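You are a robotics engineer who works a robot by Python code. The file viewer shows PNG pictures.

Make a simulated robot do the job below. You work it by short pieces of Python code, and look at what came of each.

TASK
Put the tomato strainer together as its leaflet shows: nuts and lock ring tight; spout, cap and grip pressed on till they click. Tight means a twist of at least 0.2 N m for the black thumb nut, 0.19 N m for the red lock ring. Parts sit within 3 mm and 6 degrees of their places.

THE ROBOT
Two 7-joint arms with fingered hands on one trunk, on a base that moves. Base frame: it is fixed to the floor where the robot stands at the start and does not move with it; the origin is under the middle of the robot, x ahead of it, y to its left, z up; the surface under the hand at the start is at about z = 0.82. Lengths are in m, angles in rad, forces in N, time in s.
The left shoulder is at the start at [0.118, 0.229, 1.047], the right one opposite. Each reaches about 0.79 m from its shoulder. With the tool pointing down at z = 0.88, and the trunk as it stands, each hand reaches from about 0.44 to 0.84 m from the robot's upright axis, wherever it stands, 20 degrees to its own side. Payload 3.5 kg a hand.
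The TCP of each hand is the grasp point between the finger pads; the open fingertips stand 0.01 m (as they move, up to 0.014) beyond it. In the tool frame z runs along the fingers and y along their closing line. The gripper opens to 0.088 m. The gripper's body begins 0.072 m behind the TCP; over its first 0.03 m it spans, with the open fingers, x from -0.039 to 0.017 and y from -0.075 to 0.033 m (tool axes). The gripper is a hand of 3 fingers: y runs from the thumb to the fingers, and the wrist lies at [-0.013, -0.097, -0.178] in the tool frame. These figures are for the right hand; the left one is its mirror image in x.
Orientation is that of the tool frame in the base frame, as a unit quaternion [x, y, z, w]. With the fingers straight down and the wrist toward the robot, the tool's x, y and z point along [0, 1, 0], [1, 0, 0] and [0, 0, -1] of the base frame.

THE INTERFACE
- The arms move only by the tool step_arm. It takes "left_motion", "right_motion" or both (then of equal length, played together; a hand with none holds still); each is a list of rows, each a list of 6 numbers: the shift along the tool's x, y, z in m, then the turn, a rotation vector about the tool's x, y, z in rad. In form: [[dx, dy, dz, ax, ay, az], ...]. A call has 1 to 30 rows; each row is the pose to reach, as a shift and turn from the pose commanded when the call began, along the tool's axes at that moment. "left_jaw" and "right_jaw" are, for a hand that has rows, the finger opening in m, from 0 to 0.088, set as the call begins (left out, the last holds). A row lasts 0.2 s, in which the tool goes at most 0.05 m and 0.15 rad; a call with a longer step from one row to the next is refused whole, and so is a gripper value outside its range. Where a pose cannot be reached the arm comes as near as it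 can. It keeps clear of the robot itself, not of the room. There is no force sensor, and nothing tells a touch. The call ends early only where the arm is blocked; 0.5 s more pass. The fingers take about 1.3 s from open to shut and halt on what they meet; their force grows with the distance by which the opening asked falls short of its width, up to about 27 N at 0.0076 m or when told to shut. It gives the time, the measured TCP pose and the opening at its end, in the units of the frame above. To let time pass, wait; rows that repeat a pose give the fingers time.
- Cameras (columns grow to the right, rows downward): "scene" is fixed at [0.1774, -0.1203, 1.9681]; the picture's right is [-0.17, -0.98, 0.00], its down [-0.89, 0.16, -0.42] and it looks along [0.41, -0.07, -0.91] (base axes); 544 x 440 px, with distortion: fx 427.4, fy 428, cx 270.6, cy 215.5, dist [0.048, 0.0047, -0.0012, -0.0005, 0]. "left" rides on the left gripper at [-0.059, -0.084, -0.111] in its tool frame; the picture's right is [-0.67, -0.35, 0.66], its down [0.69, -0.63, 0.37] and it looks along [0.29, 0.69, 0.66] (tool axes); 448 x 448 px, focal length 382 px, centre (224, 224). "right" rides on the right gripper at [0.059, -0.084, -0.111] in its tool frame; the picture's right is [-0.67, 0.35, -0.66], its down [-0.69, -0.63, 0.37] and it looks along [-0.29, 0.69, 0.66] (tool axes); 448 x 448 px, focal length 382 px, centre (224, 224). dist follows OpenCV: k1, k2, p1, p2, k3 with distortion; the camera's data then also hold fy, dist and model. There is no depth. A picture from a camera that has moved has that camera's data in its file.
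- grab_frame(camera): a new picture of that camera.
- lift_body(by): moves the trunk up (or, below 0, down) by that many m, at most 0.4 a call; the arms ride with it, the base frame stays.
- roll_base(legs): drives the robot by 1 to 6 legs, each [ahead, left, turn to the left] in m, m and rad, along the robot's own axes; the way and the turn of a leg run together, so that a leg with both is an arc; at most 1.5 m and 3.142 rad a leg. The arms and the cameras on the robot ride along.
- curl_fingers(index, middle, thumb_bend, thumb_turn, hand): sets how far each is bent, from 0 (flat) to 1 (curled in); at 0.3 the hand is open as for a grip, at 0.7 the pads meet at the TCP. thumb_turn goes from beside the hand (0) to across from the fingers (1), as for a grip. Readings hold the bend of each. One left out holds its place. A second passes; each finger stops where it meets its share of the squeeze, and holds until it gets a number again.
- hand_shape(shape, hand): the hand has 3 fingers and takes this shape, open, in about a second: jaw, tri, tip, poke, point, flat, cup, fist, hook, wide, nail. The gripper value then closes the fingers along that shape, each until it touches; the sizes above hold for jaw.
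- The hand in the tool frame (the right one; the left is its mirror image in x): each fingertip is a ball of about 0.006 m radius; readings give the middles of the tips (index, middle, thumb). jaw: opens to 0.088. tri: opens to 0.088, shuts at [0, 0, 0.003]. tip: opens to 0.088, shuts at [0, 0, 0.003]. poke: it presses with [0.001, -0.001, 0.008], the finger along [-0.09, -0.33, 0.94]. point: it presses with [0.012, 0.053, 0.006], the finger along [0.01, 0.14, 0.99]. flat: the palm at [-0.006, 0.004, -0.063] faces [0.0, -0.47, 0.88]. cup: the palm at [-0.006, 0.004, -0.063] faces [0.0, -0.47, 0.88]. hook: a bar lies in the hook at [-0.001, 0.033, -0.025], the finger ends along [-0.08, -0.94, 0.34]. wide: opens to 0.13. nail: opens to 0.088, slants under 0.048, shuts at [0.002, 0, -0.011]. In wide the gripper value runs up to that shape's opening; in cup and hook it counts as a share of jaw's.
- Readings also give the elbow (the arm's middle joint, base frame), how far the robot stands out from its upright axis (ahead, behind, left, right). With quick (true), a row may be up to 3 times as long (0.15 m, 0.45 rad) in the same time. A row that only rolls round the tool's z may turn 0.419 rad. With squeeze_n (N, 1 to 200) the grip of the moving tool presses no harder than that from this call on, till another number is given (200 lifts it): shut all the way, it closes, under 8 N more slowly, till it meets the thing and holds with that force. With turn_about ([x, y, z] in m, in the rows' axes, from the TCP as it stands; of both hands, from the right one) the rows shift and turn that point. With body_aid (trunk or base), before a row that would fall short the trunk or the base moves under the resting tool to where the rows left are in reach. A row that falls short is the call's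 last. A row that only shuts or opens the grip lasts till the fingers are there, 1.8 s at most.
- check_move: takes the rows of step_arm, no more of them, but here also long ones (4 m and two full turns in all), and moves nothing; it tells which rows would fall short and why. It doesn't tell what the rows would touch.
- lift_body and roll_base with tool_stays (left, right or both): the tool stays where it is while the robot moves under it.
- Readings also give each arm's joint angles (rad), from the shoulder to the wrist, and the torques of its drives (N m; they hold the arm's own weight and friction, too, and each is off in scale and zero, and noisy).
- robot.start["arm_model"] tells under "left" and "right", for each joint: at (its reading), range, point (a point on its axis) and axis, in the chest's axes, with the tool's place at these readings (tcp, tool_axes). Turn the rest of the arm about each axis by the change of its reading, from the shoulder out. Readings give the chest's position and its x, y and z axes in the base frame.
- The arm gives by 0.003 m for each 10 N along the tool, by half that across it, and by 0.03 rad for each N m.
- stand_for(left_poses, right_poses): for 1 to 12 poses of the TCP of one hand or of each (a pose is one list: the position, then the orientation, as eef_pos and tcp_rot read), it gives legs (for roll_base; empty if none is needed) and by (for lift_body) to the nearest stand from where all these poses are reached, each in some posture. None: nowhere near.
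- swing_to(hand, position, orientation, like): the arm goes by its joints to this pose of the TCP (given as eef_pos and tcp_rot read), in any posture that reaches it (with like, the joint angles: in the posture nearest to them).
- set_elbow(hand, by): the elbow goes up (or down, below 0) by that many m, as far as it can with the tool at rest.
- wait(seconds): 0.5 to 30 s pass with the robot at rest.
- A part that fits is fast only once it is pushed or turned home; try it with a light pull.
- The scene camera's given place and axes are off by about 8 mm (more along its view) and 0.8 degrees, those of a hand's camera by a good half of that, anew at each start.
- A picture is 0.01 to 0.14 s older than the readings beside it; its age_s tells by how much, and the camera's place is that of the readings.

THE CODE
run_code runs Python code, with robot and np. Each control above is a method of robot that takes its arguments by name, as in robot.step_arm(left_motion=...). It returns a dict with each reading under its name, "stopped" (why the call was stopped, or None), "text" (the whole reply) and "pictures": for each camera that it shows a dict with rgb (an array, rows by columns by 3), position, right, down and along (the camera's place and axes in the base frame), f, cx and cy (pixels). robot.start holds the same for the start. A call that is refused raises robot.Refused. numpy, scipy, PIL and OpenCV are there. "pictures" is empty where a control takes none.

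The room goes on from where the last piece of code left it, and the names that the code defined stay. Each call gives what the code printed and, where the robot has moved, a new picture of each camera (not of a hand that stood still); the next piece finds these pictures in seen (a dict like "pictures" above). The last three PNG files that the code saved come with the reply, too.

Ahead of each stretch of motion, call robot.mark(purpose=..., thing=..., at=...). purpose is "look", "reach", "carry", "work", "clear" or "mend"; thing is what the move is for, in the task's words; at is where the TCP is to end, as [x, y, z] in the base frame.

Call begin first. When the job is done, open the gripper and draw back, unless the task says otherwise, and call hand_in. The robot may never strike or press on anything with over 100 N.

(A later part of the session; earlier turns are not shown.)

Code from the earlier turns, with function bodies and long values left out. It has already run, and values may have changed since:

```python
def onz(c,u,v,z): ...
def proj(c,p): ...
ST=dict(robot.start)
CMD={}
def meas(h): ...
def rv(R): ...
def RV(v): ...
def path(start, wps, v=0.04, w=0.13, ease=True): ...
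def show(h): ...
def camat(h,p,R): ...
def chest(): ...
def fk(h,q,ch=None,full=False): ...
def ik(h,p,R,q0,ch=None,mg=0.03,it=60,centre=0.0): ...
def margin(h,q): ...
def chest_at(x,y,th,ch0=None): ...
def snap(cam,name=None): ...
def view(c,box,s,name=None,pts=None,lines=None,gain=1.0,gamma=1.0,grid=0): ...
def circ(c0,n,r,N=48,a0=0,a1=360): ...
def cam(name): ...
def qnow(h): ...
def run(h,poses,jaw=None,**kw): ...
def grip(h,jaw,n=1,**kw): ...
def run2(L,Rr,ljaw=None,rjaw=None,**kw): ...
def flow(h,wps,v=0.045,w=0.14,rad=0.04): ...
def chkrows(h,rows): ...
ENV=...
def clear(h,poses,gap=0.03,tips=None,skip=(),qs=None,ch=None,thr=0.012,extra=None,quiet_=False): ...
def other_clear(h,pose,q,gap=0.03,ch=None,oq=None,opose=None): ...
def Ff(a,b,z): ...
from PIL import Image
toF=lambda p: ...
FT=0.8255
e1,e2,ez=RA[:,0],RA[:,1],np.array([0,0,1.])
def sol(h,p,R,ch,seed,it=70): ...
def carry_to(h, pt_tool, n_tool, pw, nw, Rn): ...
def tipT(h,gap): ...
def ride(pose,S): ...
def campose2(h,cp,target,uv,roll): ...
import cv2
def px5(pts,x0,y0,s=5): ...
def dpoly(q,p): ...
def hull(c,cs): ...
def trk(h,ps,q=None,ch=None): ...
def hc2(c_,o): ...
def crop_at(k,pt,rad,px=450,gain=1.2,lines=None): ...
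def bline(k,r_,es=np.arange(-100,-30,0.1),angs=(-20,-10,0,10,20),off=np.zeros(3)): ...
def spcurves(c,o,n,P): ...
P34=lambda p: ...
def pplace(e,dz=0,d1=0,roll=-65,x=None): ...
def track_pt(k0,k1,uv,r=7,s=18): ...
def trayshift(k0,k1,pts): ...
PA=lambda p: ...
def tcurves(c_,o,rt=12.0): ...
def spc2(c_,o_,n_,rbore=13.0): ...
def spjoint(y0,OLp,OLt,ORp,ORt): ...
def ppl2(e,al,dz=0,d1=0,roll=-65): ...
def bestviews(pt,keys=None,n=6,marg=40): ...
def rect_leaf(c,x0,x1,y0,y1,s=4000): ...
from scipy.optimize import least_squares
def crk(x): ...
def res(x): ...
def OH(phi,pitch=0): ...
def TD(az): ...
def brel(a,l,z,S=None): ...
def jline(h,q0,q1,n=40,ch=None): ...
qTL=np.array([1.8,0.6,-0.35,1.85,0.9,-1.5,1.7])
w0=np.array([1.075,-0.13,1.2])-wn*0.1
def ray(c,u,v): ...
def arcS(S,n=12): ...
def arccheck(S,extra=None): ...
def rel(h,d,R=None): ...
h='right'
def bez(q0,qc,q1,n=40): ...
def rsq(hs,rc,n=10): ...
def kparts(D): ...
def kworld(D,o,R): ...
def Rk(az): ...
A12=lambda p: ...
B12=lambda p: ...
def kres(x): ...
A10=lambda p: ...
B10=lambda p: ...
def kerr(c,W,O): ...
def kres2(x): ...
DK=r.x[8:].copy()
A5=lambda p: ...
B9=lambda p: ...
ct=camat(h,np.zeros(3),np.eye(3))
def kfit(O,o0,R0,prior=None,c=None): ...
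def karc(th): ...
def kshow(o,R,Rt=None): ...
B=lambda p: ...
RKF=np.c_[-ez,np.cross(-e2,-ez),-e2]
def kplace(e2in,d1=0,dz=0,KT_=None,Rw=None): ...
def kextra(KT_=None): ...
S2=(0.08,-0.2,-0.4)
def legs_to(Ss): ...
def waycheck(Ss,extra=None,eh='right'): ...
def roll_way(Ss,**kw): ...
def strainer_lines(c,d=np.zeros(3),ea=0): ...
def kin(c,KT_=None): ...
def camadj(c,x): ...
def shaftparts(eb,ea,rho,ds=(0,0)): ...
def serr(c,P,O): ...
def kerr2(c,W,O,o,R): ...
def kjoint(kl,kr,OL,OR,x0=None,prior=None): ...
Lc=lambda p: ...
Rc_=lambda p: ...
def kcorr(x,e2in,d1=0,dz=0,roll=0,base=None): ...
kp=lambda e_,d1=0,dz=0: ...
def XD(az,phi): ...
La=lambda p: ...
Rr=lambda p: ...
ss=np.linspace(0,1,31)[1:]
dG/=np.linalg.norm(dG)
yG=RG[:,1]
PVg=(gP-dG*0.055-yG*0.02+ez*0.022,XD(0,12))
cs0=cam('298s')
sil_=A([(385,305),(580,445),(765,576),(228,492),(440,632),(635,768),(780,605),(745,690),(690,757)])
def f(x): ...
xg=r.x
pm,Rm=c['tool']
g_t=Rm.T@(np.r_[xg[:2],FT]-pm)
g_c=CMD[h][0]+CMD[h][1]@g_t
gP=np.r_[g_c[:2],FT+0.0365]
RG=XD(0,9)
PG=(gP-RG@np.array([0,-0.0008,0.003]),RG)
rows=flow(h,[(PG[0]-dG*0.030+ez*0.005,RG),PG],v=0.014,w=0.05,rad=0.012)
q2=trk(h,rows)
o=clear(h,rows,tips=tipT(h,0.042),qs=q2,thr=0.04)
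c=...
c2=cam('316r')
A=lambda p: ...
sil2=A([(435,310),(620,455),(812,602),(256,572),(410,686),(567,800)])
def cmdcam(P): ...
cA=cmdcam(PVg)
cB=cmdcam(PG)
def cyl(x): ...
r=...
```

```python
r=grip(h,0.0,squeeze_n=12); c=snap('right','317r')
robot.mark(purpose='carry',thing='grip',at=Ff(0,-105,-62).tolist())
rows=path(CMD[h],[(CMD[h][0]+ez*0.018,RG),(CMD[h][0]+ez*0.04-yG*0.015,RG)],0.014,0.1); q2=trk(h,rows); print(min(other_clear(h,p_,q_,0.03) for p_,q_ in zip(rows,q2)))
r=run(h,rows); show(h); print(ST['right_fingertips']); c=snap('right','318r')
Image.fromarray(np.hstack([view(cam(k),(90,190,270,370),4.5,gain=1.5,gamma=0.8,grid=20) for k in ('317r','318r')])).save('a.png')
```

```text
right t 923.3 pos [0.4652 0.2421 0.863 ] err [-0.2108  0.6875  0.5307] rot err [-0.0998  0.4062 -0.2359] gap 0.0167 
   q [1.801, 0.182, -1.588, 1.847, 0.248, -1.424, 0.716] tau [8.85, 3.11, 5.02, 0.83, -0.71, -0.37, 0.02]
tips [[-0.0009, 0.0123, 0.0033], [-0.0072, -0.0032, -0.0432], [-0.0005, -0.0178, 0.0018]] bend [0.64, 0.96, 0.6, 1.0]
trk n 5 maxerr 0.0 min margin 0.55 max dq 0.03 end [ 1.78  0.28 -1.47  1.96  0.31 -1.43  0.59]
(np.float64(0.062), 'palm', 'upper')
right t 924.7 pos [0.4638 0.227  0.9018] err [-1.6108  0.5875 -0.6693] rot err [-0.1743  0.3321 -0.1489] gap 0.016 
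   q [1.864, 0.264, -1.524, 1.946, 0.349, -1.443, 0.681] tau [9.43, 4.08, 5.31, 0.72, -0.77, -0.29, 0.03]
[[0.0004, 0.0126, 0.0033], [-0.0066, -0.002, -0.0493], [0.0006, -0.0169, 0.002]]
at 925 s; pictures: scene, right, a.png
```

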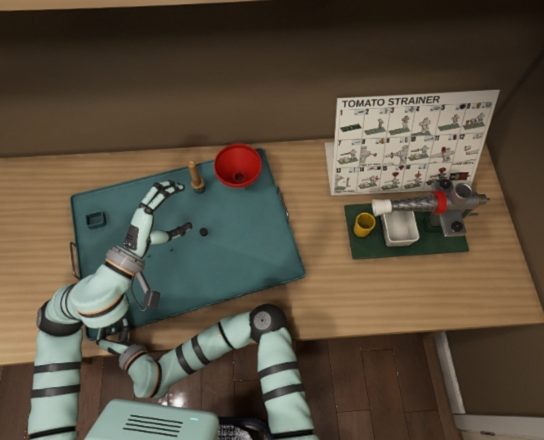

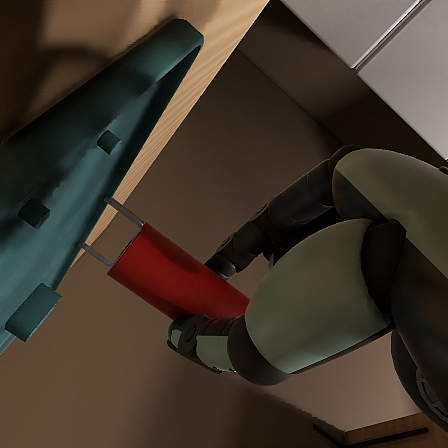

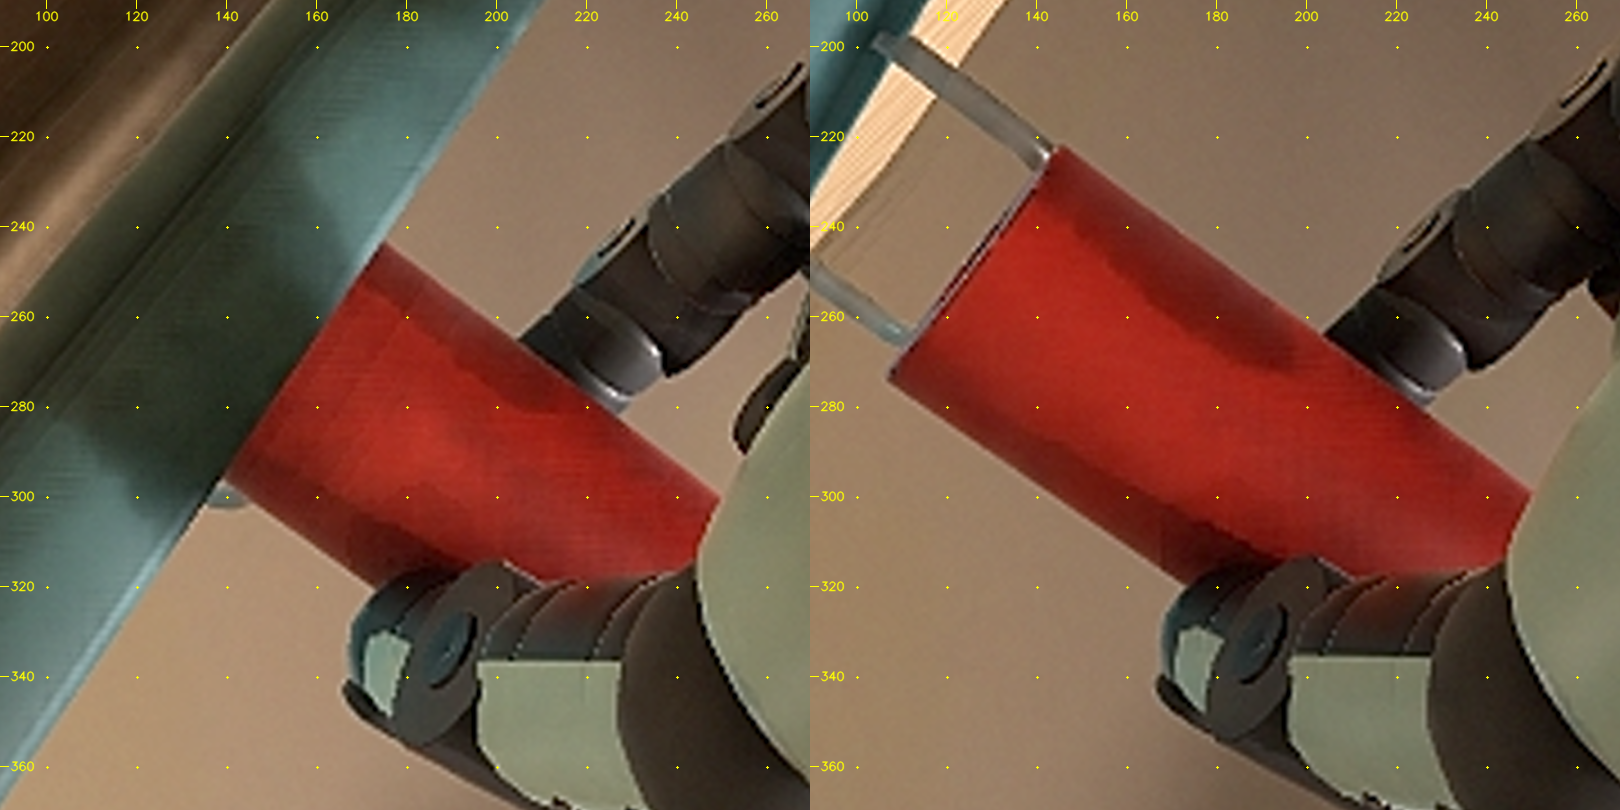

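```python
A=lambda p:px5(np.array(p)-[810,0],90,190,4.5); silG=A([(1075,153),(1290,310),(1528,490),(900,388),(1040,485),(1183,583),(1045,160),(970,265),(897,362)])
def gcyl(m,u,r=0.0119,L=0.0605): # m: mouth centre, u: axis pointing out of the mouth
    return [circ(m,u,r-0.0007),circ(m-u*0.0007,u,r),circ(m-u*(L-0.001),u,r),circ(m-u*L,u,r-0.001)]
def gun(x): u=np.array([1,x[3],x[4]]); return x[:3]*1e-3,u/np.linalg.norm(u)
def f(x):
    m,u=gun(x); pc=m-u*(m[0]/u[0]); return np.r_[dpoly(hull(ct,gcyl(m,u,x[5]*1e-3)),silG),(pc[1]*1e3+2.2)*1.5,(x[5]-11.9)*2,(x[4]-0.158)*10,x[3]*10]
r=least_squares(f,[36,-2,9,0,0.158,11.9]); GT=gun(r.x); print(r.x.round(3),r.fun.round(2)); m,u=GT; print('at pinch',(m-u*(m[0]/u[0]))*1e3)
def gripplace(e2m,pitch,d1=0,dz=0,GT_=None):
    m,u=GT_ or GT; return carry_to(h,m,u,Ff(d1,e2m,-62.3+dz),e2,OH(9,pitch))
def gextra():
    m,u=GT; return np.array([m-u*s for s in (0.01,0.025,0.04,0.05)]),np.full(4,0.013)
ENV.pop('grip',None)
for S in [S2,(0.05,-0.2,-0.45),(0.03,-0.2,-0.4)]:
    ch=chest_at(*S)
    for pit in (20,30,40):
        Pa,Pb=gripplace(-104,pit),gripplace(-66,pit); qa,ea=sol(h,*Pa,ch,np.array([1.4,1.2,-0.7,1.5,2.0,-1.2,0.6])); qb,eb=ik(h,*Pb,qa,ch)
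        o=clear(h,[Pa,Pb],tips=tipT(h,0.018),qs=[qa,qb],ch=ch,quiet_=True)[:3]
        print(S,pit,round(ea,4),qa.round(2),fk(h,qa,ch,True)[2][3].round(2),[(float(a[0]),a[1],a[3]) for a in o],'cam',toF(camat(h,*Pa)['position']).round())
```

```text
[35.198 -2.568  9.442 -0.01   0.181 12.001] [-0.12 -0.37  0.45 -0.08 -0.1   0.09 -0.77  0.38  0.39 -0.04  0.2   0.23 -0.1 ]
at pinch [ 0.     -2.2264  3.0791]
(0.08, -0.2, -0.4) 20 0.0 [ 0.96  1.36 -0.4   1.46  1.9  -0.91  0.16] [ 0.12 -0.76  0.98] [(1.8, 'rightwall', 'wrist'), (2.8, 'crankpin', 'thumbtip'), (11.6, 'shaft', 'palm')] cam [-119. -102.   27.]
(0.08, -0.2, -0.4) 30 0.0 [ 0.79  1.35 -0.28  1.53  1.87 -0.67  0.  ] [ 0.1  -0.76  0.96] [(1.6, 'rightwall', 'wrist'), (2.9, 'crankpin', 'thumbtip'), (17.7, 'shaft', 'index')] cam [-133. -102.    5.]
(0.08, -0.2, -0.4) 40 0.0001 [ 0.65  1.26 -0.14  1.57  1.88 -0.51 -0.21] [ 0.09 -0.75  0.93] [(1.5, 'rightwall', 'wrist'), (2.9, 'crankpin', 'thumbtip'), (24.1, 'crank', 'index')] cam [-143. -102.  -19.]
(0.05, -0.2, -0.45) 20 0.0 [ 1.16  1.17 -0.48  1.3   1.82 -0.99  0.15] [ 0.13 -0.76  0.96] [(1.8, 'rightwall', 'wrist'), (2.8, 'crankpin', 'thumbtip'), (11.6, 'shaft', 'palm')] cam [-119. -102.   27.]
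(0.05, -0.2, -0.45) 30 0.0 [ 1.01  1.18 -0.39  1.39  1.79 -0.76  0.02] [ 0.11 -0.76  0.94] [(1.6, 'rightwall', 'wrist'), (2.9, 'crankpin', 'thumbtip'), (17.7, 'shaft', 'index')] cam [-133. -102.    5.]
(0.05, -0.2, -0.45) 40 0.0 [ 0.88  1.13 -0.28  1.44  1.8  -0.57 -0.19] [ 0.09 -0.75  0.92] [(1.5, 'rightwall', 'wrist'), (2.9, 'crankpin', 'thumbtip'), (24.1, 'crank', 'index')] cam [-143. -102.  -19.]
(0.03, -0.2, -0.4) 20 0.0 [ 1.14  1.19 -0.46  1.27  1.83 -0.99  0.14] [ 0.13 -0.75  0.97] [(1.8, 'rightwall', 'wrist'), (2.8, 'crankpin', 'thumbtip'), (11.6, 'shaft', 'palm')] cam [-119. -102.   27.]
(0.03, -0.2, -0.4) 30 0.0 [ 0.99  1.2  -0.37  1.36  1.8  -0.75  0.  ] [ 0.11 -0.75  0.95] [(1.6, 'rightwall', 'wrist'), (2.9, 'crankpin', 'thumbtip'), (17.7, 'shaft', 'index')] cam [-133. -102.    5.]
(0.03, -0.2, -0.4) 40 0.0 [ 0.86  1.15 -0.25  1.41  1.82 -0.56 -0.21] [ 0.09 -0.75  0.92] [(1.5, 'rightwall', 'wrist'), (2.9, 'crankpin', 'thumbtip'), (24.1, 'crank', 'index')] cam [-143. -102.  -19.]
at 925 s; pictures: none, as the robot has not moved
```

```python
ims=[view(cam(k),(0,0,448,448),1.5,gain=2.6,gamma=0.8,grid=40) for k in ('299l','306l','308l')]
Image.fromarray(np.hstack(ims)).save('a.png')
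ims=[view(cam(k),(200,330,400,448),4,gain=2.2,gamma=0.9,grid=20) for k in ('306r','313r')]
Image.fromarray(np.hstack(ims)).save('b.png')
view(cam('315s'),(440,40,544,340),3.5,'c.png',gain=2.0,gamma=0.9,grid=20)
```

```text
at 925 s; pictures: b.png, c.png
```

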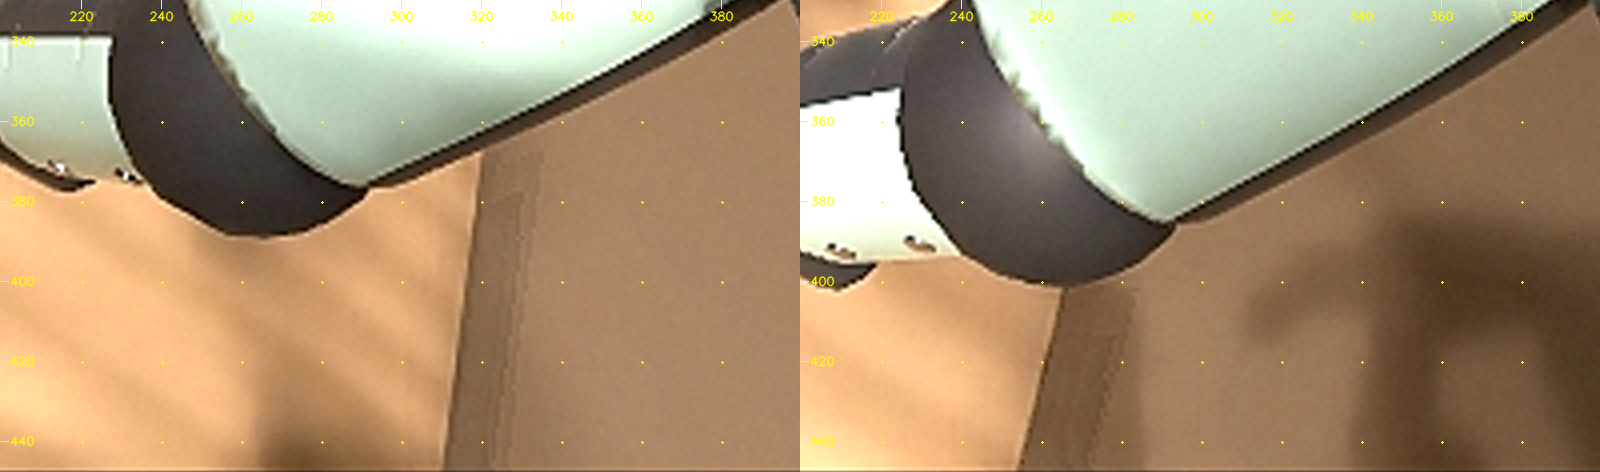

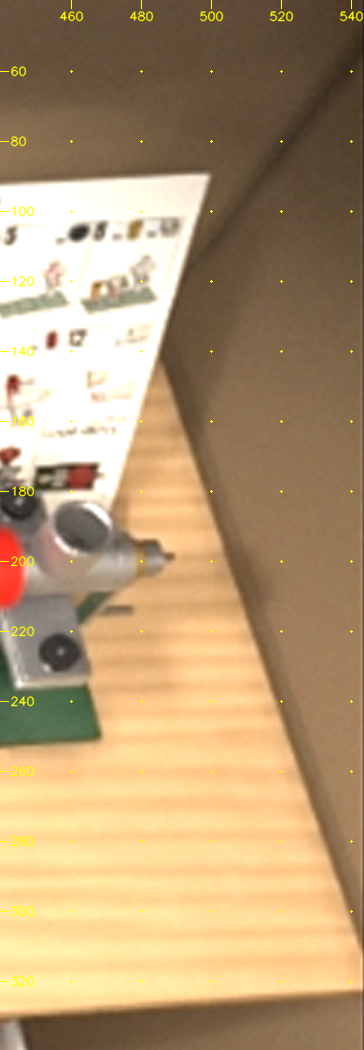

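```python
def darkline(c,p0,p1,w=7,n=14):
    g=cv2.GaussianBlur(c['rgb'].astype(np.float32).mean(2),(0,0),1.0); p0=np.array(p0,float); p1=np.array(p1,float); d=(p1-p0)/np.linalg.norm(p1-p0); nn=np.array([-d[1],d[0]]); o=[]
    for s in np.linspace(0,1,n):
        t=np.linspace(-w,w,57); pr=np.zeros(57)
        for k in range(-3,4):
            P=p0+(p1-p0)*s+d*k+t[:,None]*nn; pr+=cv2.remap(g,P[:,0:1].astype(np.float32),P[:,1:2].astype(np.float32),cv2.INTER_LINEAR)[:,0]
        pr-=np.linspace(pr[0],pr[-1],57); o.append(p0+(p1-p0)*s+nn*t[pr.argmin()])
    return np.array(o)
Ls={'299l':((280,200),(314,390)),'306l':((371,140),(410,360)),'308l':((60,139.5),(230,151)),'315s':((539,55),(500,108))}
PT_={k:darkline(cam(k),*v,w=7 if k!='315s' else 4) for k,v in Ls.items()}
def f(x): return np.concatenate([dpoly(proj(cam(k),np.array([Ff(x[0],x[1],z) for z in np.linspace(-137,560,12)])),p) for k,p in PT_.items()])
r=least_squares(f,[330,-240],loss='soft_l1'); print(r.x,r.fun.reshape(4,-1).round(1)); print(toF(w0)[0],[(toF(ENV['rightwall'][1]+ENV['rightwall'][2]@np.array([a,0.1,0]))).round() for a in (-0.2,0,0.35)])
```

```text
[ 335.8303 -255.9229] [[-1.1 -1.2 -0.9 -1.1 -1.  -1.2 -1.3 -1.3 -1.2 -1.1 -1.  -0.4 -0.6 -0.8]
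 [ 0.1  0.1  0.3  0.1  0.1  0.1  0.4  0.4 -0.1 -0.1  0.4  0.4  0.4 -0.3]
 [-0.6 -0.4  0.2  0.3 -0.3 -0.4  0.2  0.3  0.2  0.3  0.5  0.6  0.7  0.6]
 [-0.   0.4  0.2  0.3  0.4  0.6  0.7  0.8  0.7  0.8  0.9  0.9  1.1  0.8]]
340.8883459071694 [array([-185., -235.,  243.]), array([  15., -237.,  243.]), array([ 365., -240.,  243.])]
at 925 s; pictures: none, as the robot has not moved
```

```python
e_=ENV['rightwall']; ENV['rightwall']=(e_[0],np.array(e_[1])-e2*0.014,e_[2],e_[3])
ch2=chest_at(*S2); PIT=27
Pa,Pb=gripplace(-106,PIT),gripplace(-64,PIT); qa,_=sol(h,*Pa,ch2,np.array([1.0,1.3,-0.4,1.5,1.9,-0.9,0.1])); qb,_=ik(h,*Pb,qa,ch2)
out=[]
for cp in [(-70,-10,210),(-110,0,190),(-40,0,230)]:
  for roll in range(-180,180,20):
    V=campose2('left',Ff(*cp),Ff(0,-95,-50),(250,130),roll); q,er=sol('left',*V,ch2,qTL,it=40)
    if er>1e-3: continue
    c_=clear('left',[V],gap=0.061,qs=[q],ch=ch2,quiet_=True)[0]; oc=min(other_clear('left',V,q,0.061,ch2,qq,pp)[0] for qq,pp in((qa,Pa),(qb,Pb)))
    mg=margin('left',q).min()
    if mg>0.1: print(cp,roll,round(mg,2),q.round(2),fk('left',q,ch2,True)[2][3].round(2),c_,oc,toF(V[0]).round())
```

```text
(-70, -10, 210) 0 0.18 [ 2.21 -0.22 -0.4   0.45  1.44 -1.69  2.63] [ 0.41 -0.31  1.09] (np.float64(18.5), 'nutN', 0, 'middletip') 0.041 [-101.  -46.   72.]
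(-110, 0, 190) 0 0.12 [ 1.96 -0.22 -0.49  0.9   1.23 -1.78  2.88] [ 0.43 -0.3   1.02] (np.float64(4.2), 'nutN', 0, 'middle') 0.024 [-119.  -46.   52.]
(-110, 0, 190) 20 0.3 [ 2.03 -0.1  -0.64  0.86  1.51 -1.76  2.53] [ 0.45 -0.29  1.05] (np.float64(0.8), 'nutN', 0, 'middletip') 0.035 [-113.  -25.   46.]
(-110, 0, 190) 40 0.32 [ 2.12 -0.08 -0.67  0.67  1.67 -1.79  2.09] [ 0.45 -0.29  1.07] (np.float64(-2.6), 'nutN', 0, 'middletip') 0.049 [-100.   -6.   44.]
at 925 s; pictures: none, as the robot has not moved
```

```python
out=[]
for cp in [(-80,0,260),(-130,20,230),(-30,10,280),(-170,40,180)]:
 for uv in [(250,130),(330,200),(150,90)]:
  for roll in range(-180,180,20):
    V=campose2('left',Ff(*cp),Ff(0,-95,-50),uv,roll)
    wr=V[0]+V[1]@np.array([0.013,-0.097,-0.178])
    if np.linalg.norm(wr-fk('left',qTL,ch2,True)[2][1])>0.6: continue
    q,er=sol('left',*V,ch2,np.array([2.0,0.1,-0.7,1.2,1.2,-1.7,1.7]),it=30)
    if er>1e-3 or margin('left',q).min()<0.18: continue
    c_=clear('left',[V],gap=0.061,qs=[q],ch=ch2,quiet_=True)[0]; oc=min(other_clear('left',V,q,0.061,ch2,qq,pp)[0] for qq,pp in((qa,Pa),(qb,Pb)))
    if c_[0]>22 and oc>0.045: print(cp,uv,roll,round(margin('left',q).min(),2),q.round(2),fk('left',q,ch2,True)[2][3].round(2),c_,oc,toF(V[0]).round())
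```

```text
(-80, 0, 260) (250, 130) 0 0.22 [ 2.36 -0.18 -0.45  0.35  1.63 -1.77  2.65] [ 0.4  -0.3   1.13] (np.float64(45.6), 'inlet', 0, 'index') 0.069 [-112.  -34.  122.]
(-80, 0, 260) (150, 90) 0 0.25 [ 2.21 -0.15 -0.47  0.57  1.58 -1.5   2.65] [ 0.42 -0.3   1.1 ] (np.float64(65.3), 'inlet', 0, 'index') 0.051 [-125.  -67.  138.]
(-80, 0, 260) (150, 90) 20 0.23 [ 2.32 -0.17 -0.33  0.28  1.73 -1.65  2.18] [ 0.4  -0.3   1.12] (np.float64(54.0), 'inlet', 0, 'middle') 0.063 [-130.  -41.  129.]
(-130, 20, 230) (250, 130) 20 0.33 [ 2.1   0.01 -0.74  1.    1.69 -1.81  2.67] [ 0.47 -0.27  1.08] (np.float64(45.0), 'nutN', 0, 'middletip') 0.055 [-133.   -6.   86.]
(-130, 20, 230) (250, 130) 40 0.41 [ 2.15  0.01 -0.71  0.85  1.8  -1.89  2.26] [ 0.46 -0.27  1.09] (np.float64(38.0), 'inlet', 0, 'middle') 0.07 [-120.   13.   85.]
(-130, 20, 230) (330, 200) 20 0.24 [ 2.15  0.01 -0.8   0.99  1.63 -1.99  2.76] [ 0.46 -0.27  1.09] (np.float64(36.0), 'inlet', 0, 'indextip') 0.081 [-100.   14.   87.]
(-130, 20, 230) (150, 90) 60 0.3 [ 2.22 -0.11 -0.5   0.48  1.93 -1.97  1.78] [ 0.43 -0.29  1.1 ] (np.float64(45.8), 'nutN', 0, 'middletip') 0.052 [-140.   16.   84.]
(-170, 40, 180) (330, 200) 40 0.39 [ 1.95  0.05 -0.82  1.33  1.36 -2.    2.61] [ 0.49 -0.26  1.03] (np.float64(22.8), 'lring', 0, 'middle') 0.067 [-104.   27.   51.]
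at 925 s; pictures: none, as the robot has not moved
```

```python
VG=campose2('left',Ff(-130,20,230),Ff(0,-95,-50),(250,130),38); qVG,_=sol('left',*VG,ch2,np.array([2.15,0.01,-0.71,0.85,1.8,-1.89,2.26]))
Sn=ST['robot x, y, heading']; Dn=RV(ez*(Sn[2]-S2[2]))
PC=(brel(0.50,-0.29,0.96),Dn@Pa[1]); q0=qnow(h)
rows=flow(h,[(brel(0.50,0.02,0.94),CMD[h][1]@RV(0.38*rv(CMD[h][1].T@PC[1]))),PC],v=0.042,w=0.14,rad=0.1); q2=trk(h,rows); o=clear(h,rows,tips=tipT(h,0.018),qs=q2,thr=0.05,extra=gextra())
print(q2[::3].round(2),[fk(h,q,None,True)[2][3].round(2).tolist() for q in q2[::3]]); oc=min(other_clear(h,p_,q_,0.02) for p_,q_ in zip(rows,q2)); print(oc)
print(min((clear(h,[ride(PC,Sx)],tips=tipT(h,0.018),qs=[q2[-1]],ch=chest_at(*Sx),quiet_=True,extra=gextra())[0]+(i,) for i,Sx in enumerate(legs_to([S2])[1])),key=lambda o:o[0]),toF(ride(PC,S2)[0]))
rr=path(ride(PC,S2),[(Ff(-60,-139,-45),Pa[1]),Pa]); q3=trk(h,rr,q2[-1],ch2); clear(h,rr,tips=tipT(h,0.018),qs=q3,ch=ch2,thr=0.05,extra=gextra())
```

```text
trk n 15 maxerr 17.8 min margin 0.02 max dq 1.23 end [-0.13  1.56  0.67  2.3   1.54 -0.76  0.81]
clear: [(34.1, 'rimnear', 0, 'held'), (41.4, 'tray', 0, 'held'), (41.9, 'table', 0, 'cam')]
[[ 1.81  0.34 -1.49  2.03  0.34 -1.47  0.71]
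 [ 1.6   0.65 -1.28  2.33  0.43 -1.55  0.88]
 [ 0.7  -0.16 -0.23  2.49  0.67 -1.81 -0.23]
 [ 0.8   0.56 -0.    2.49  1.19 -1.77  0.56]
 [ 0.06  1.68  0.42  2.42  1.15 -0.71  1.06]] [[0.34, -0.17, 1.0], [0.31, -0.27, 0.97], [0.16, -0.1, 0.74], [0.18, -0.31, 0.8], [0.0, -0.45, 1.04]]
(np.float64(0.064), 'middle', 'upper')
(np.float64(46.4), 'plate', 0, 'indextip', 7) [-144.7672   -9.1315    3.    ]
trk n 7 maxerr 0.0 min margin 0.28 max dq 0.30 end [ 0.84  1.36 -0.32  1.5   1.89 -0.74  0.04]
clear: [(4.0, 'crankpin', 6, 'held'), (13.7, 'rightwall', 6, 'wrist'), (24.3, 'plate', 1, 'held'), (31.5, 'crank', 6, 'held'), (38.1, 'nutN', 1, 'held')]
at 925 s; pictures: none, as the robot has not moved
```

```python
def unride(P,S):
    x0,y0,t0=ST['robot x, y, heading']; D=RV([0,0,t0-S[2]]); return D@(P[0]-np.array([S[0],S[1],0]))+np.array([x0,y0,0]),D@P[1]
PC=unride((Ff(-72,-112,-15),Pa[1]),S2); print(PC[0])
rows=flow(h,[(brel(0.56,0.03,0.935),CMD[h][1]@RV(0.36*rv(CMD[h][1].T@PC[1]))),PC],v=0.042,w=0.14,rad=0.12); q2=trk(h,rows); o=clear(h,rows,tips=tipT(h,0.018),qs=q2,thr=0.06,extra=gextra())
print(q2[::3].round(2),[fk(h,q,None,True)[2][3].round(2).tolist() for q in q2[::3]]); oc=min(other_clear(h,p_,q_,0.02) for p_,q_ in zip(rows,q2)); print(oc)
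WAYB=[(-0.01,-0.15,-0.38),S2]
print(sorted((clear(h,[ride(PC,Sx)],tips=tipT(h,0.018),qs=[q2[-1]],ch=chest_at(*Sx),quiet_=True,extra=gextra())[0]+(i,) for i,Sx in enumerate(legs_to(WAYB)[1])),key=lambda o:o[0])[:4])
```

```text
[ 0.4795 -0.3741  0.942 ]
trk n 16 maxerr 0.0 min margin 0.17 max dq 0.73 end [ 1.34  1.9  -1.15  1.87  2.35 -0.3  -0.23]
clear: [(36.6, 'rimnear', 0, 'held'), (36.7, 'table', 0, 'cam'), (40.9, 'tray', 0, 'held')]
[[ 1.81  0.34 -1.5   2.01  0.33 -1.44  0.7 ]
 [ 1.64  0.69 -1.31  2.2   0.36 -1.35  0.84]
 [ 1.49  1.06 -1.12  2.32  0.47 -1.15  1.  ]
 [ 1.31  1.47 -0.95  2.32  0.58 -0.8   1.13]
 [ 1.26  1.8  -0.98  2.15  0.9  -0.33  0.99]
 [ 1.34  1.9  -1.15  1.87  2.35 -0.3  -0.23]] [[0.34, -0.17, 1.0], [0.31, -0.28, 0.98], [0.24, -0.38, 0.99], [0.14, -0.44, 1.03], [0.05, -0.44, 1.09], [0.03, -0.44, 1.1]]
(np.float64(0.066), 'palm', 'upper')
[(np.float64(36.6), 'plate', 0, 'held', 12), (np.float64(37.7), 'plate', 0, 'held', 13), (np.float64(38.5), 'plate', 0, 'held', 11), (np.float64(41.6), 'plate', 0, 'held', 14)]
at 925 s; pictures: none, as the robot has not moved
```

```python
PIT=23; Pa,Pb=gripplace(-106,PIT),gripplace(-64,PIT)
PC=unride((Ff(-66,-112,-15),gripplace(-106,6)[1]),S2)
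rows=flow(h,[(brel(0.56,0.03,0.935),CMD[h][1]@RV(0.42*rv(CMD[h][1].T@PC[1]))),PC],v=0.04,w=0.13,rad=0.12); q2=trk(h,rows); o=clear(h,rows,tips=tipT(h,0.018),qs=q2,thr=0.06,extra=gextra())
print(q2[::3].round(2)); oc=min(other_clear(h,p_,q_,0.02) for p_,q_ in zip(rows,q2)); print(oc)
rr=path(ride(PC,S2),[(Ff(-35,-139,-45),Pa[1]),Pa],0.02,0.08); q3=trk(h,rr,q2[-1],ch2); clear(h,rr,tips=tipT(h,0.018),qs=q3,ch=ch2,thr=0.05,extra=gextra())
if o[0][0]>25 and np.abs(np.diff(q2,axis=0)).max()<0.35 and chkrows(h,rows):
    r=run(h,rows); show(h); print(ST['right_elbow']); c=snap('right','319r')
    view(c,(90,190,270,370),4.5,'a.png',gain=1.3,gamma=0.8,grid=20,lines=[hull(ct,gcyl(*GT))]); waycheck(WAYB,gextra())
```

```text
trk n 18 maxerr 0.0 min margin 0.25 max dq 0.19 end [ 1.26  1.67 -0.78  1.65  2.15 -1.08  0.38]
clear: [(35.5, 'rimnear', 0, 'held'), (39.3, 'table', 0, 'cam'), (40.2, 'tray', 0, 'held')]
[[ 1.82  0.32 -1.49  2.    0.35 -1.46  0.7 ]
 [ 1.68  0.55 -1.29  2.14  0.52 -1.51  0.81]
 [ 1.58  0.81 -1.09  2.23  0.76 -1.48  0.94]
 [ 1.48  1.15 -0.91  2.26  1.03 -1.3   0.99]
 [ 1.37  1.48 -0.81  2.14  1.38 -1.03  0.83]
 [ 1.3   1.67 -0.8   1.86  1.91 -0.96  0.5 ]]
(np.float64(0.063), 'palm', 'upper')
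trk n 7 maxerr 0.0 min margin 0.72 max dq 0.13 end [ 1.    1.45 -0.56  1.48  1.99 -0.71  0.04]
clear: [(3.8, 'crankpin', 5, 'held'), (13.7, 'rightwall', 6, 'wrist'), (31.4, 'crank', 5, 'held'), (39.3, 'shaft', 0, 'index'), (42.4, 'crankhub', 0, 'index')]
right 18 rows: every row is in reach
right t 929.4 pos [ 0.4881 -0.373   0.9421] err [2.5994 0.5462 0.1   ] rot err [-0.0594 -0.0585  0.0892] gap 0.0162 
   q [1.436, 1.693, -0.988, 1.663, 2.166, -1.016, 0.363] tau [7.38, 7.97, 5.31, -0.38, 0.03, 0.44, 0.1]
[0.0874, -0.4417, 1.0811]
base margin to table 0.003
left (np.float64(149.4), 'rimnear', 0, 'upper', 15)
right (np.float64(28.2), 'plate', 0, 'middle', 5)
at 929 s; pictures: scene, right, a.png
```

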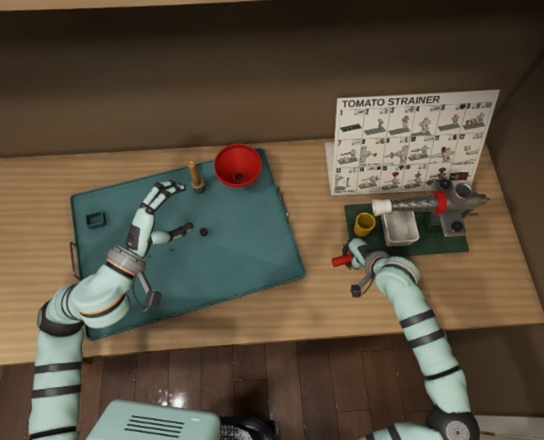

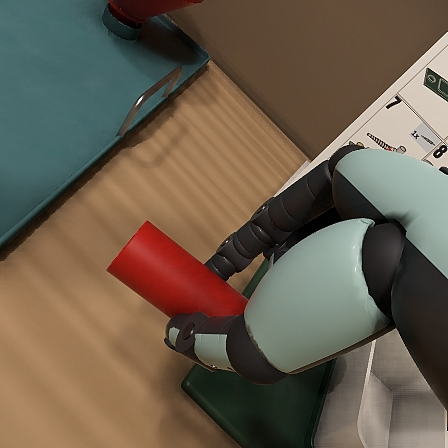

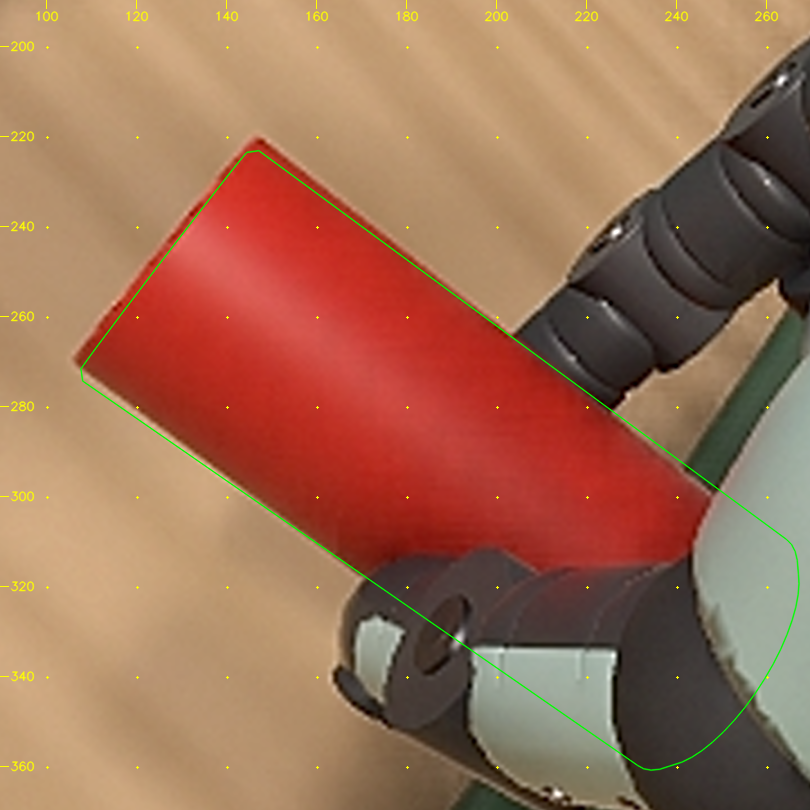

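```python
r=roll_way([(-0.018,-0.15,-0.38),S2]); c=snap('right','320r'); show(h); print(toF(meas(h)[0]),ST['right_elbow'])
Wk=kworld(DK,Ff(0,-59.5,33),RKF)
view(c,(0,0,448,448),2.2,'a.png',gain=1.3,gamma=0.8,lines=[hull(ct,gcyl(*GT))]+[(proj(c,v),1) for v in Wk.values()])
```

```text
None base [0.0819, -0.1984, -0.407] stands [0.643, 0.26, 0.336, 0.58] t 932.5
right t 932.5 pos [ 0.4943 -0.7757  0.9418] err [0. 0. 0.] rot err [0. 0. 0.] gap 0.0162 
   q [1.44, 1.691, -0.988, 1.658, 2.169, -1.023, 0.365] tau [7.46, 9.31, 5.48, -0.29, 0.1, 0.55, 0.11]
[ -66.0647 -115.0762  -15.2   ] [0.0907, -0.7627, 1.0863]
at 932 s; pictures: scene, right, left, a.png
```

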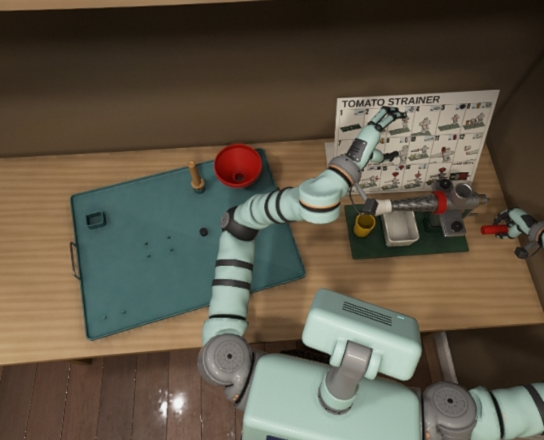

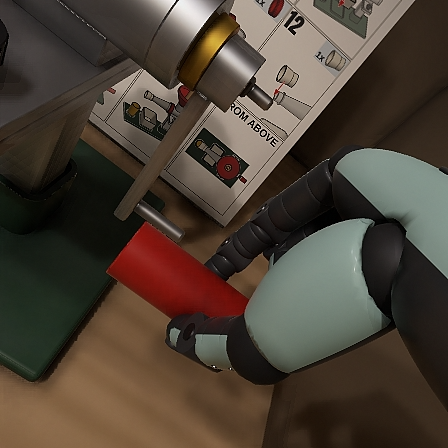

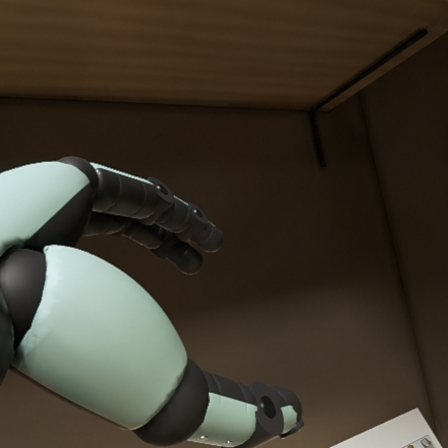

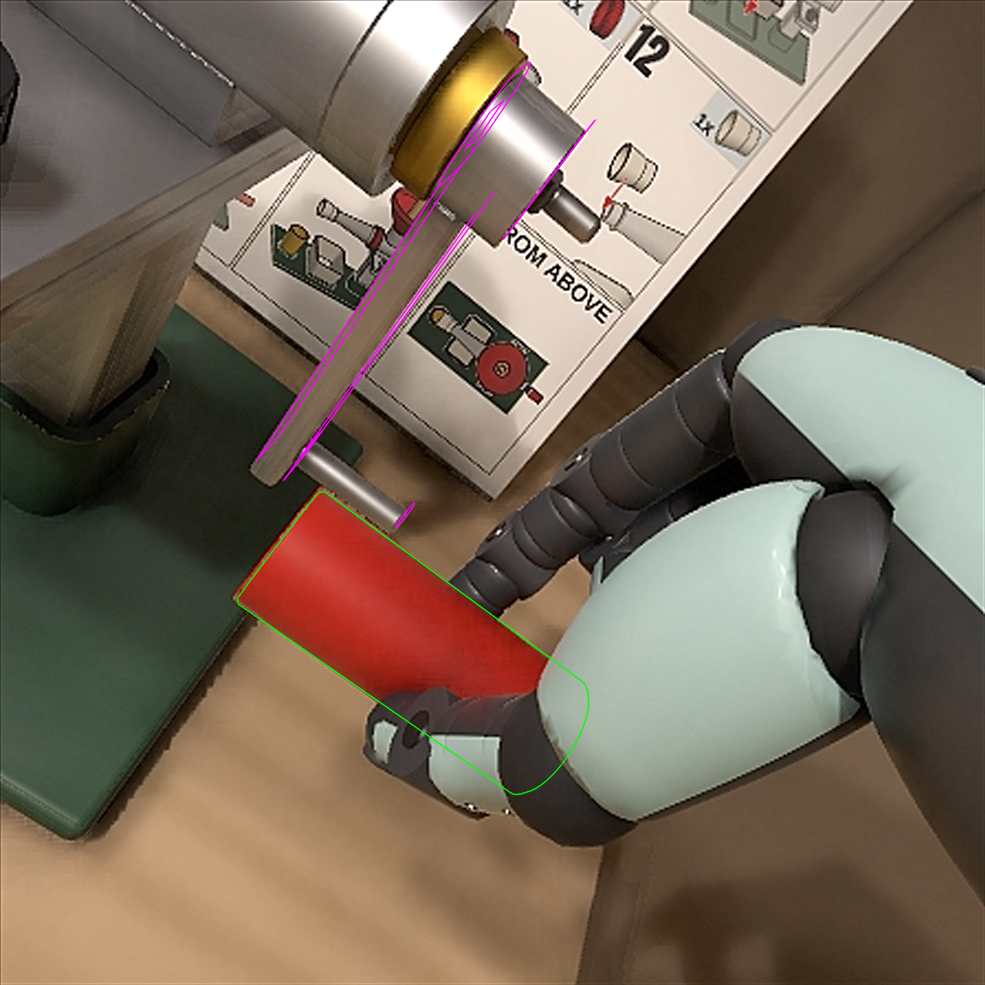

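```python
chN=chest(); Pa=gripplace(-105.5,PIT,d1=-2.5,dz=-0.5)
rr=flow(h,[(Pa[0]-e1*0.03+ez*0.016,Pa[1]),Pa],v=0.016,w=0.05,rad=0.02); q3=trk(h,rr); oR=clear(h,rr,tips=tipT(h,0.018),qs=q3,thr=0.04,extra=gextra())
ql=qnow('left'); qVG,_=sol('left',*VG,chN,qVG); dl=CMD['left'][0]-fk('left',ql)[0]
psl=[(p+dl*(1-s)**2,R) for (p,R),s in zip(jline('left',ql,qVG,30),ss)]; psl[-1]=VG
rowsL=path(CMD['left'],psl,0.04,0.13); qL=trk('left',rowsL); oL=clear('left',rowsL,gap=0.061,qs=qL,thr=0.06); print([toF(p).round().tolist() for p,R in rowsL[::2]])
oc=min(other_clear(h,rr[min(i,len(rr)-1)],q3[min(i,len(rr)-1)],0.02,None,qL[min(i,len(qL)-1)],rowsL[min(i,len(qL)-1)]) for i in range(max(len(rr),len(rowsL)))); print(oc)
```

```text
trk n 9 maxerr 0.0 min margin 0.69 max dq 0.08 end [ 1.09  1.52 -0.73  1.51  2.05 -0.62  0.01]
clear: [(3.5, 'crankpin', 8, 'held'), (14.2, 'rightwall', 7, 'wrist'), (31.1, 'crank', 8, 'held')]
trk n 13 maxerr 0.0 min margin 0.45 max dq 0.09 end [ 2.13  0.05 -0.76  0.92  1.83 -1.87  2.33]
clear: [(30.8, 'inlet', 10, 'middle'), (40.8, 'lring', 12, 'middle'), (41.1, 'nutN', 12, 'middletip'), (45.3, 'collar', 12, 'middle'), (49.4, 'barrel', 12, 'middle'), (50.3, 'screen', 12, 'middle'), (56.3, 'plate', 12, 'middletip')]
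[[10.0, 206.0, 323.0], [-2.0, 154.0, 284.0], [-21.0, 108.0, 242.0], [-45.0, 70.0, 198.0], [-73.0, 41.0, 153.0], [-102.0, 21.0, 112.0], [-121.0, 11.0, 85.0]]
(np.float64(0.093), 'cam', 'indextip')
at 932 s; pictures: none, as the robot has not moved
```

```python
robot.mark(purpose='carry',thing='grip',at=gripplace(-68,PIT)[0].tolist())
r=run2(rowsL,rr); print(ST['left_elbow'],ST['right_elbow']); cl=snap('left','321l'); c=snap('right','321r')
p,Rt=c['tool']; Gw=gcyl(p+Rt@GT[0],Rt@GT[1])
view(cl,(150,50,350,250),5,'a.png',gain=1.3,gamma=0.8,grid=20,lines=[hull(cl,Gw)]+[(proj(cl,v),1) for v in Wk.values()]); view(c,(0,100,260,360),4,'b.png',gain=1.4,gamma=0.8,grid=20)
```

```text
left t 936.0 pos [ 0.4508 -0.6419  1.0424] err [-2.1753  2.5918  0.8071] rot err [ 0.1034 -0.1598  0.0553] gap 0.0609 
   q [2.168, 0.087, -0.86, 0.937, 1.899, -1.801, 2.318] tau [13.88, 6.45, 4.4, 0.33, -0.2, 0.14, 0.02]
right t 936.0 pos [ 0.5548 -0.8079  0.8976] err [-0.6291  1.418  -0.2569] rot err [ 0.1569 -0.199   0.1581] gap 0.0162 
   q [1.229, 1.552, -0.932, 1.52, 2.119, -0.539, -0.049] tau [7.76, 10.7, 5.58, -0.27, 0.22, 0.47, 0.04]
[0.4776, -0.2644, 1.102] [0.1124, -0.7675, 1.0387]
at 936 s; pictures: scene, right, left, a.png, b.png
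```

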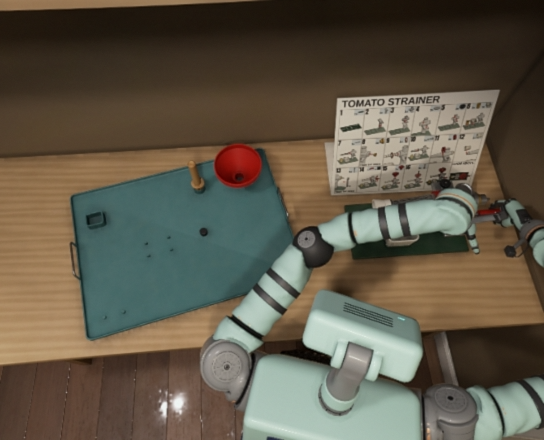

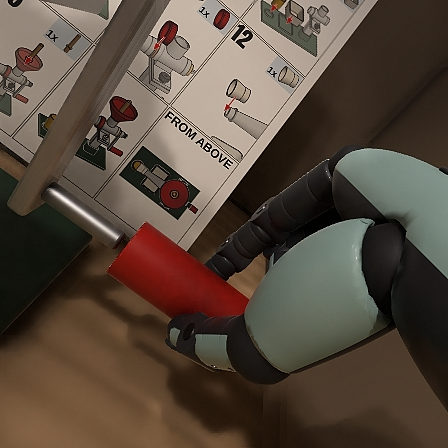

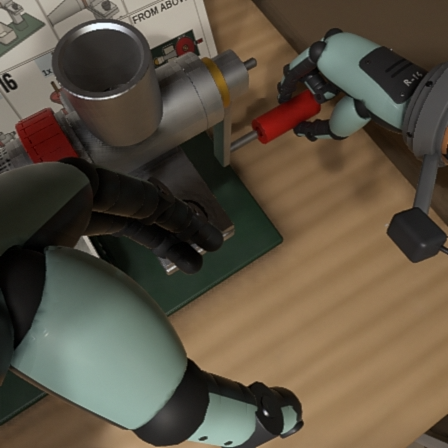

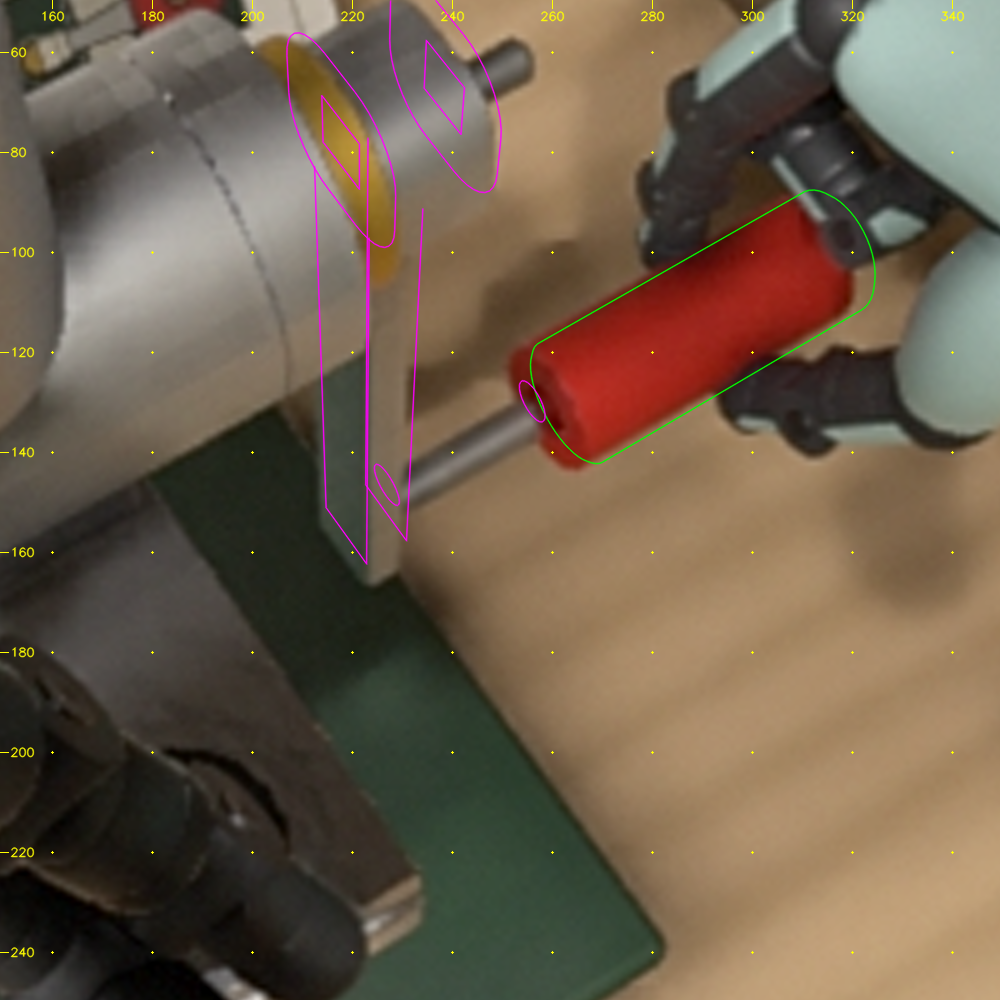

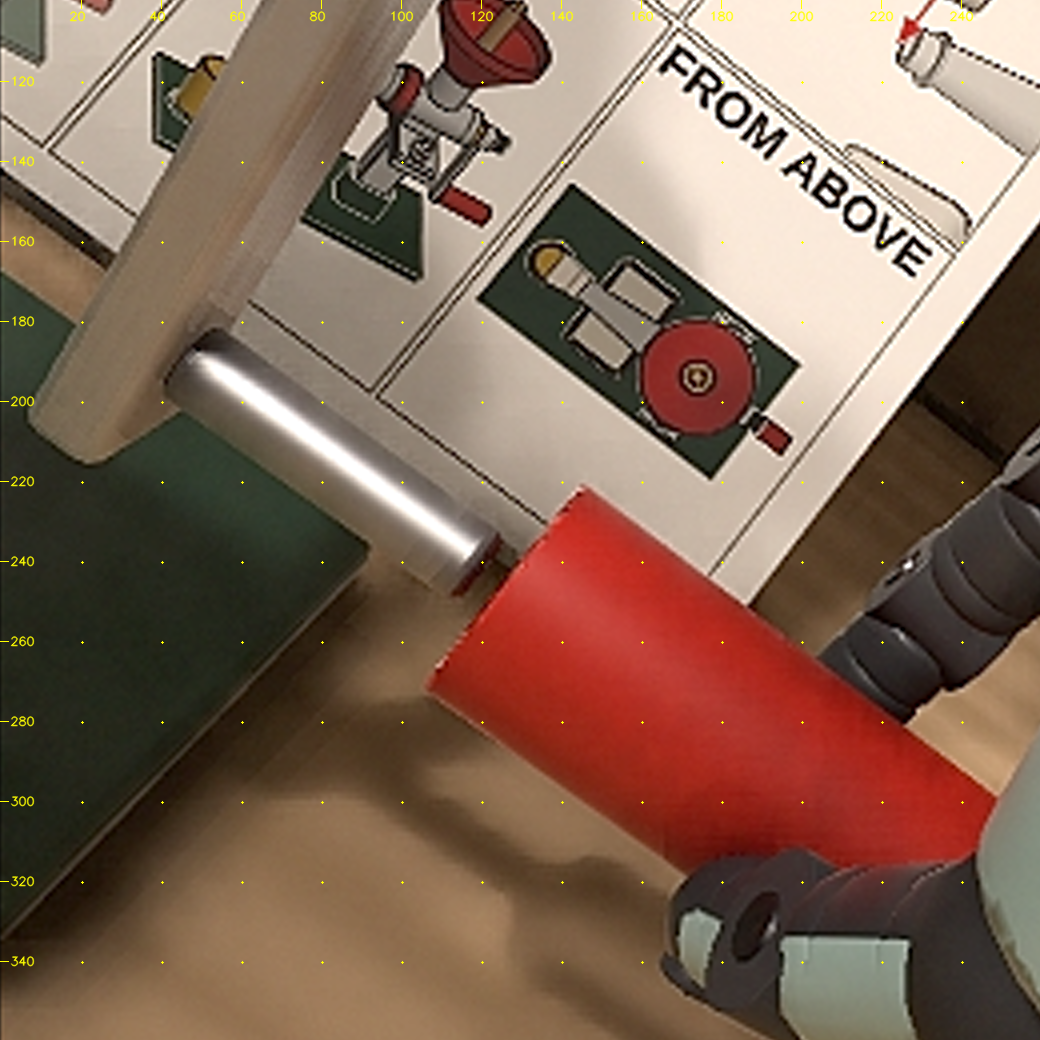

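```python
view(cam('321l'),(205,80,330,172),10,'a.png',gain=1.7,gamma=0.8,grid=10)
```

```text
at 936 s; pictures: a.png
```

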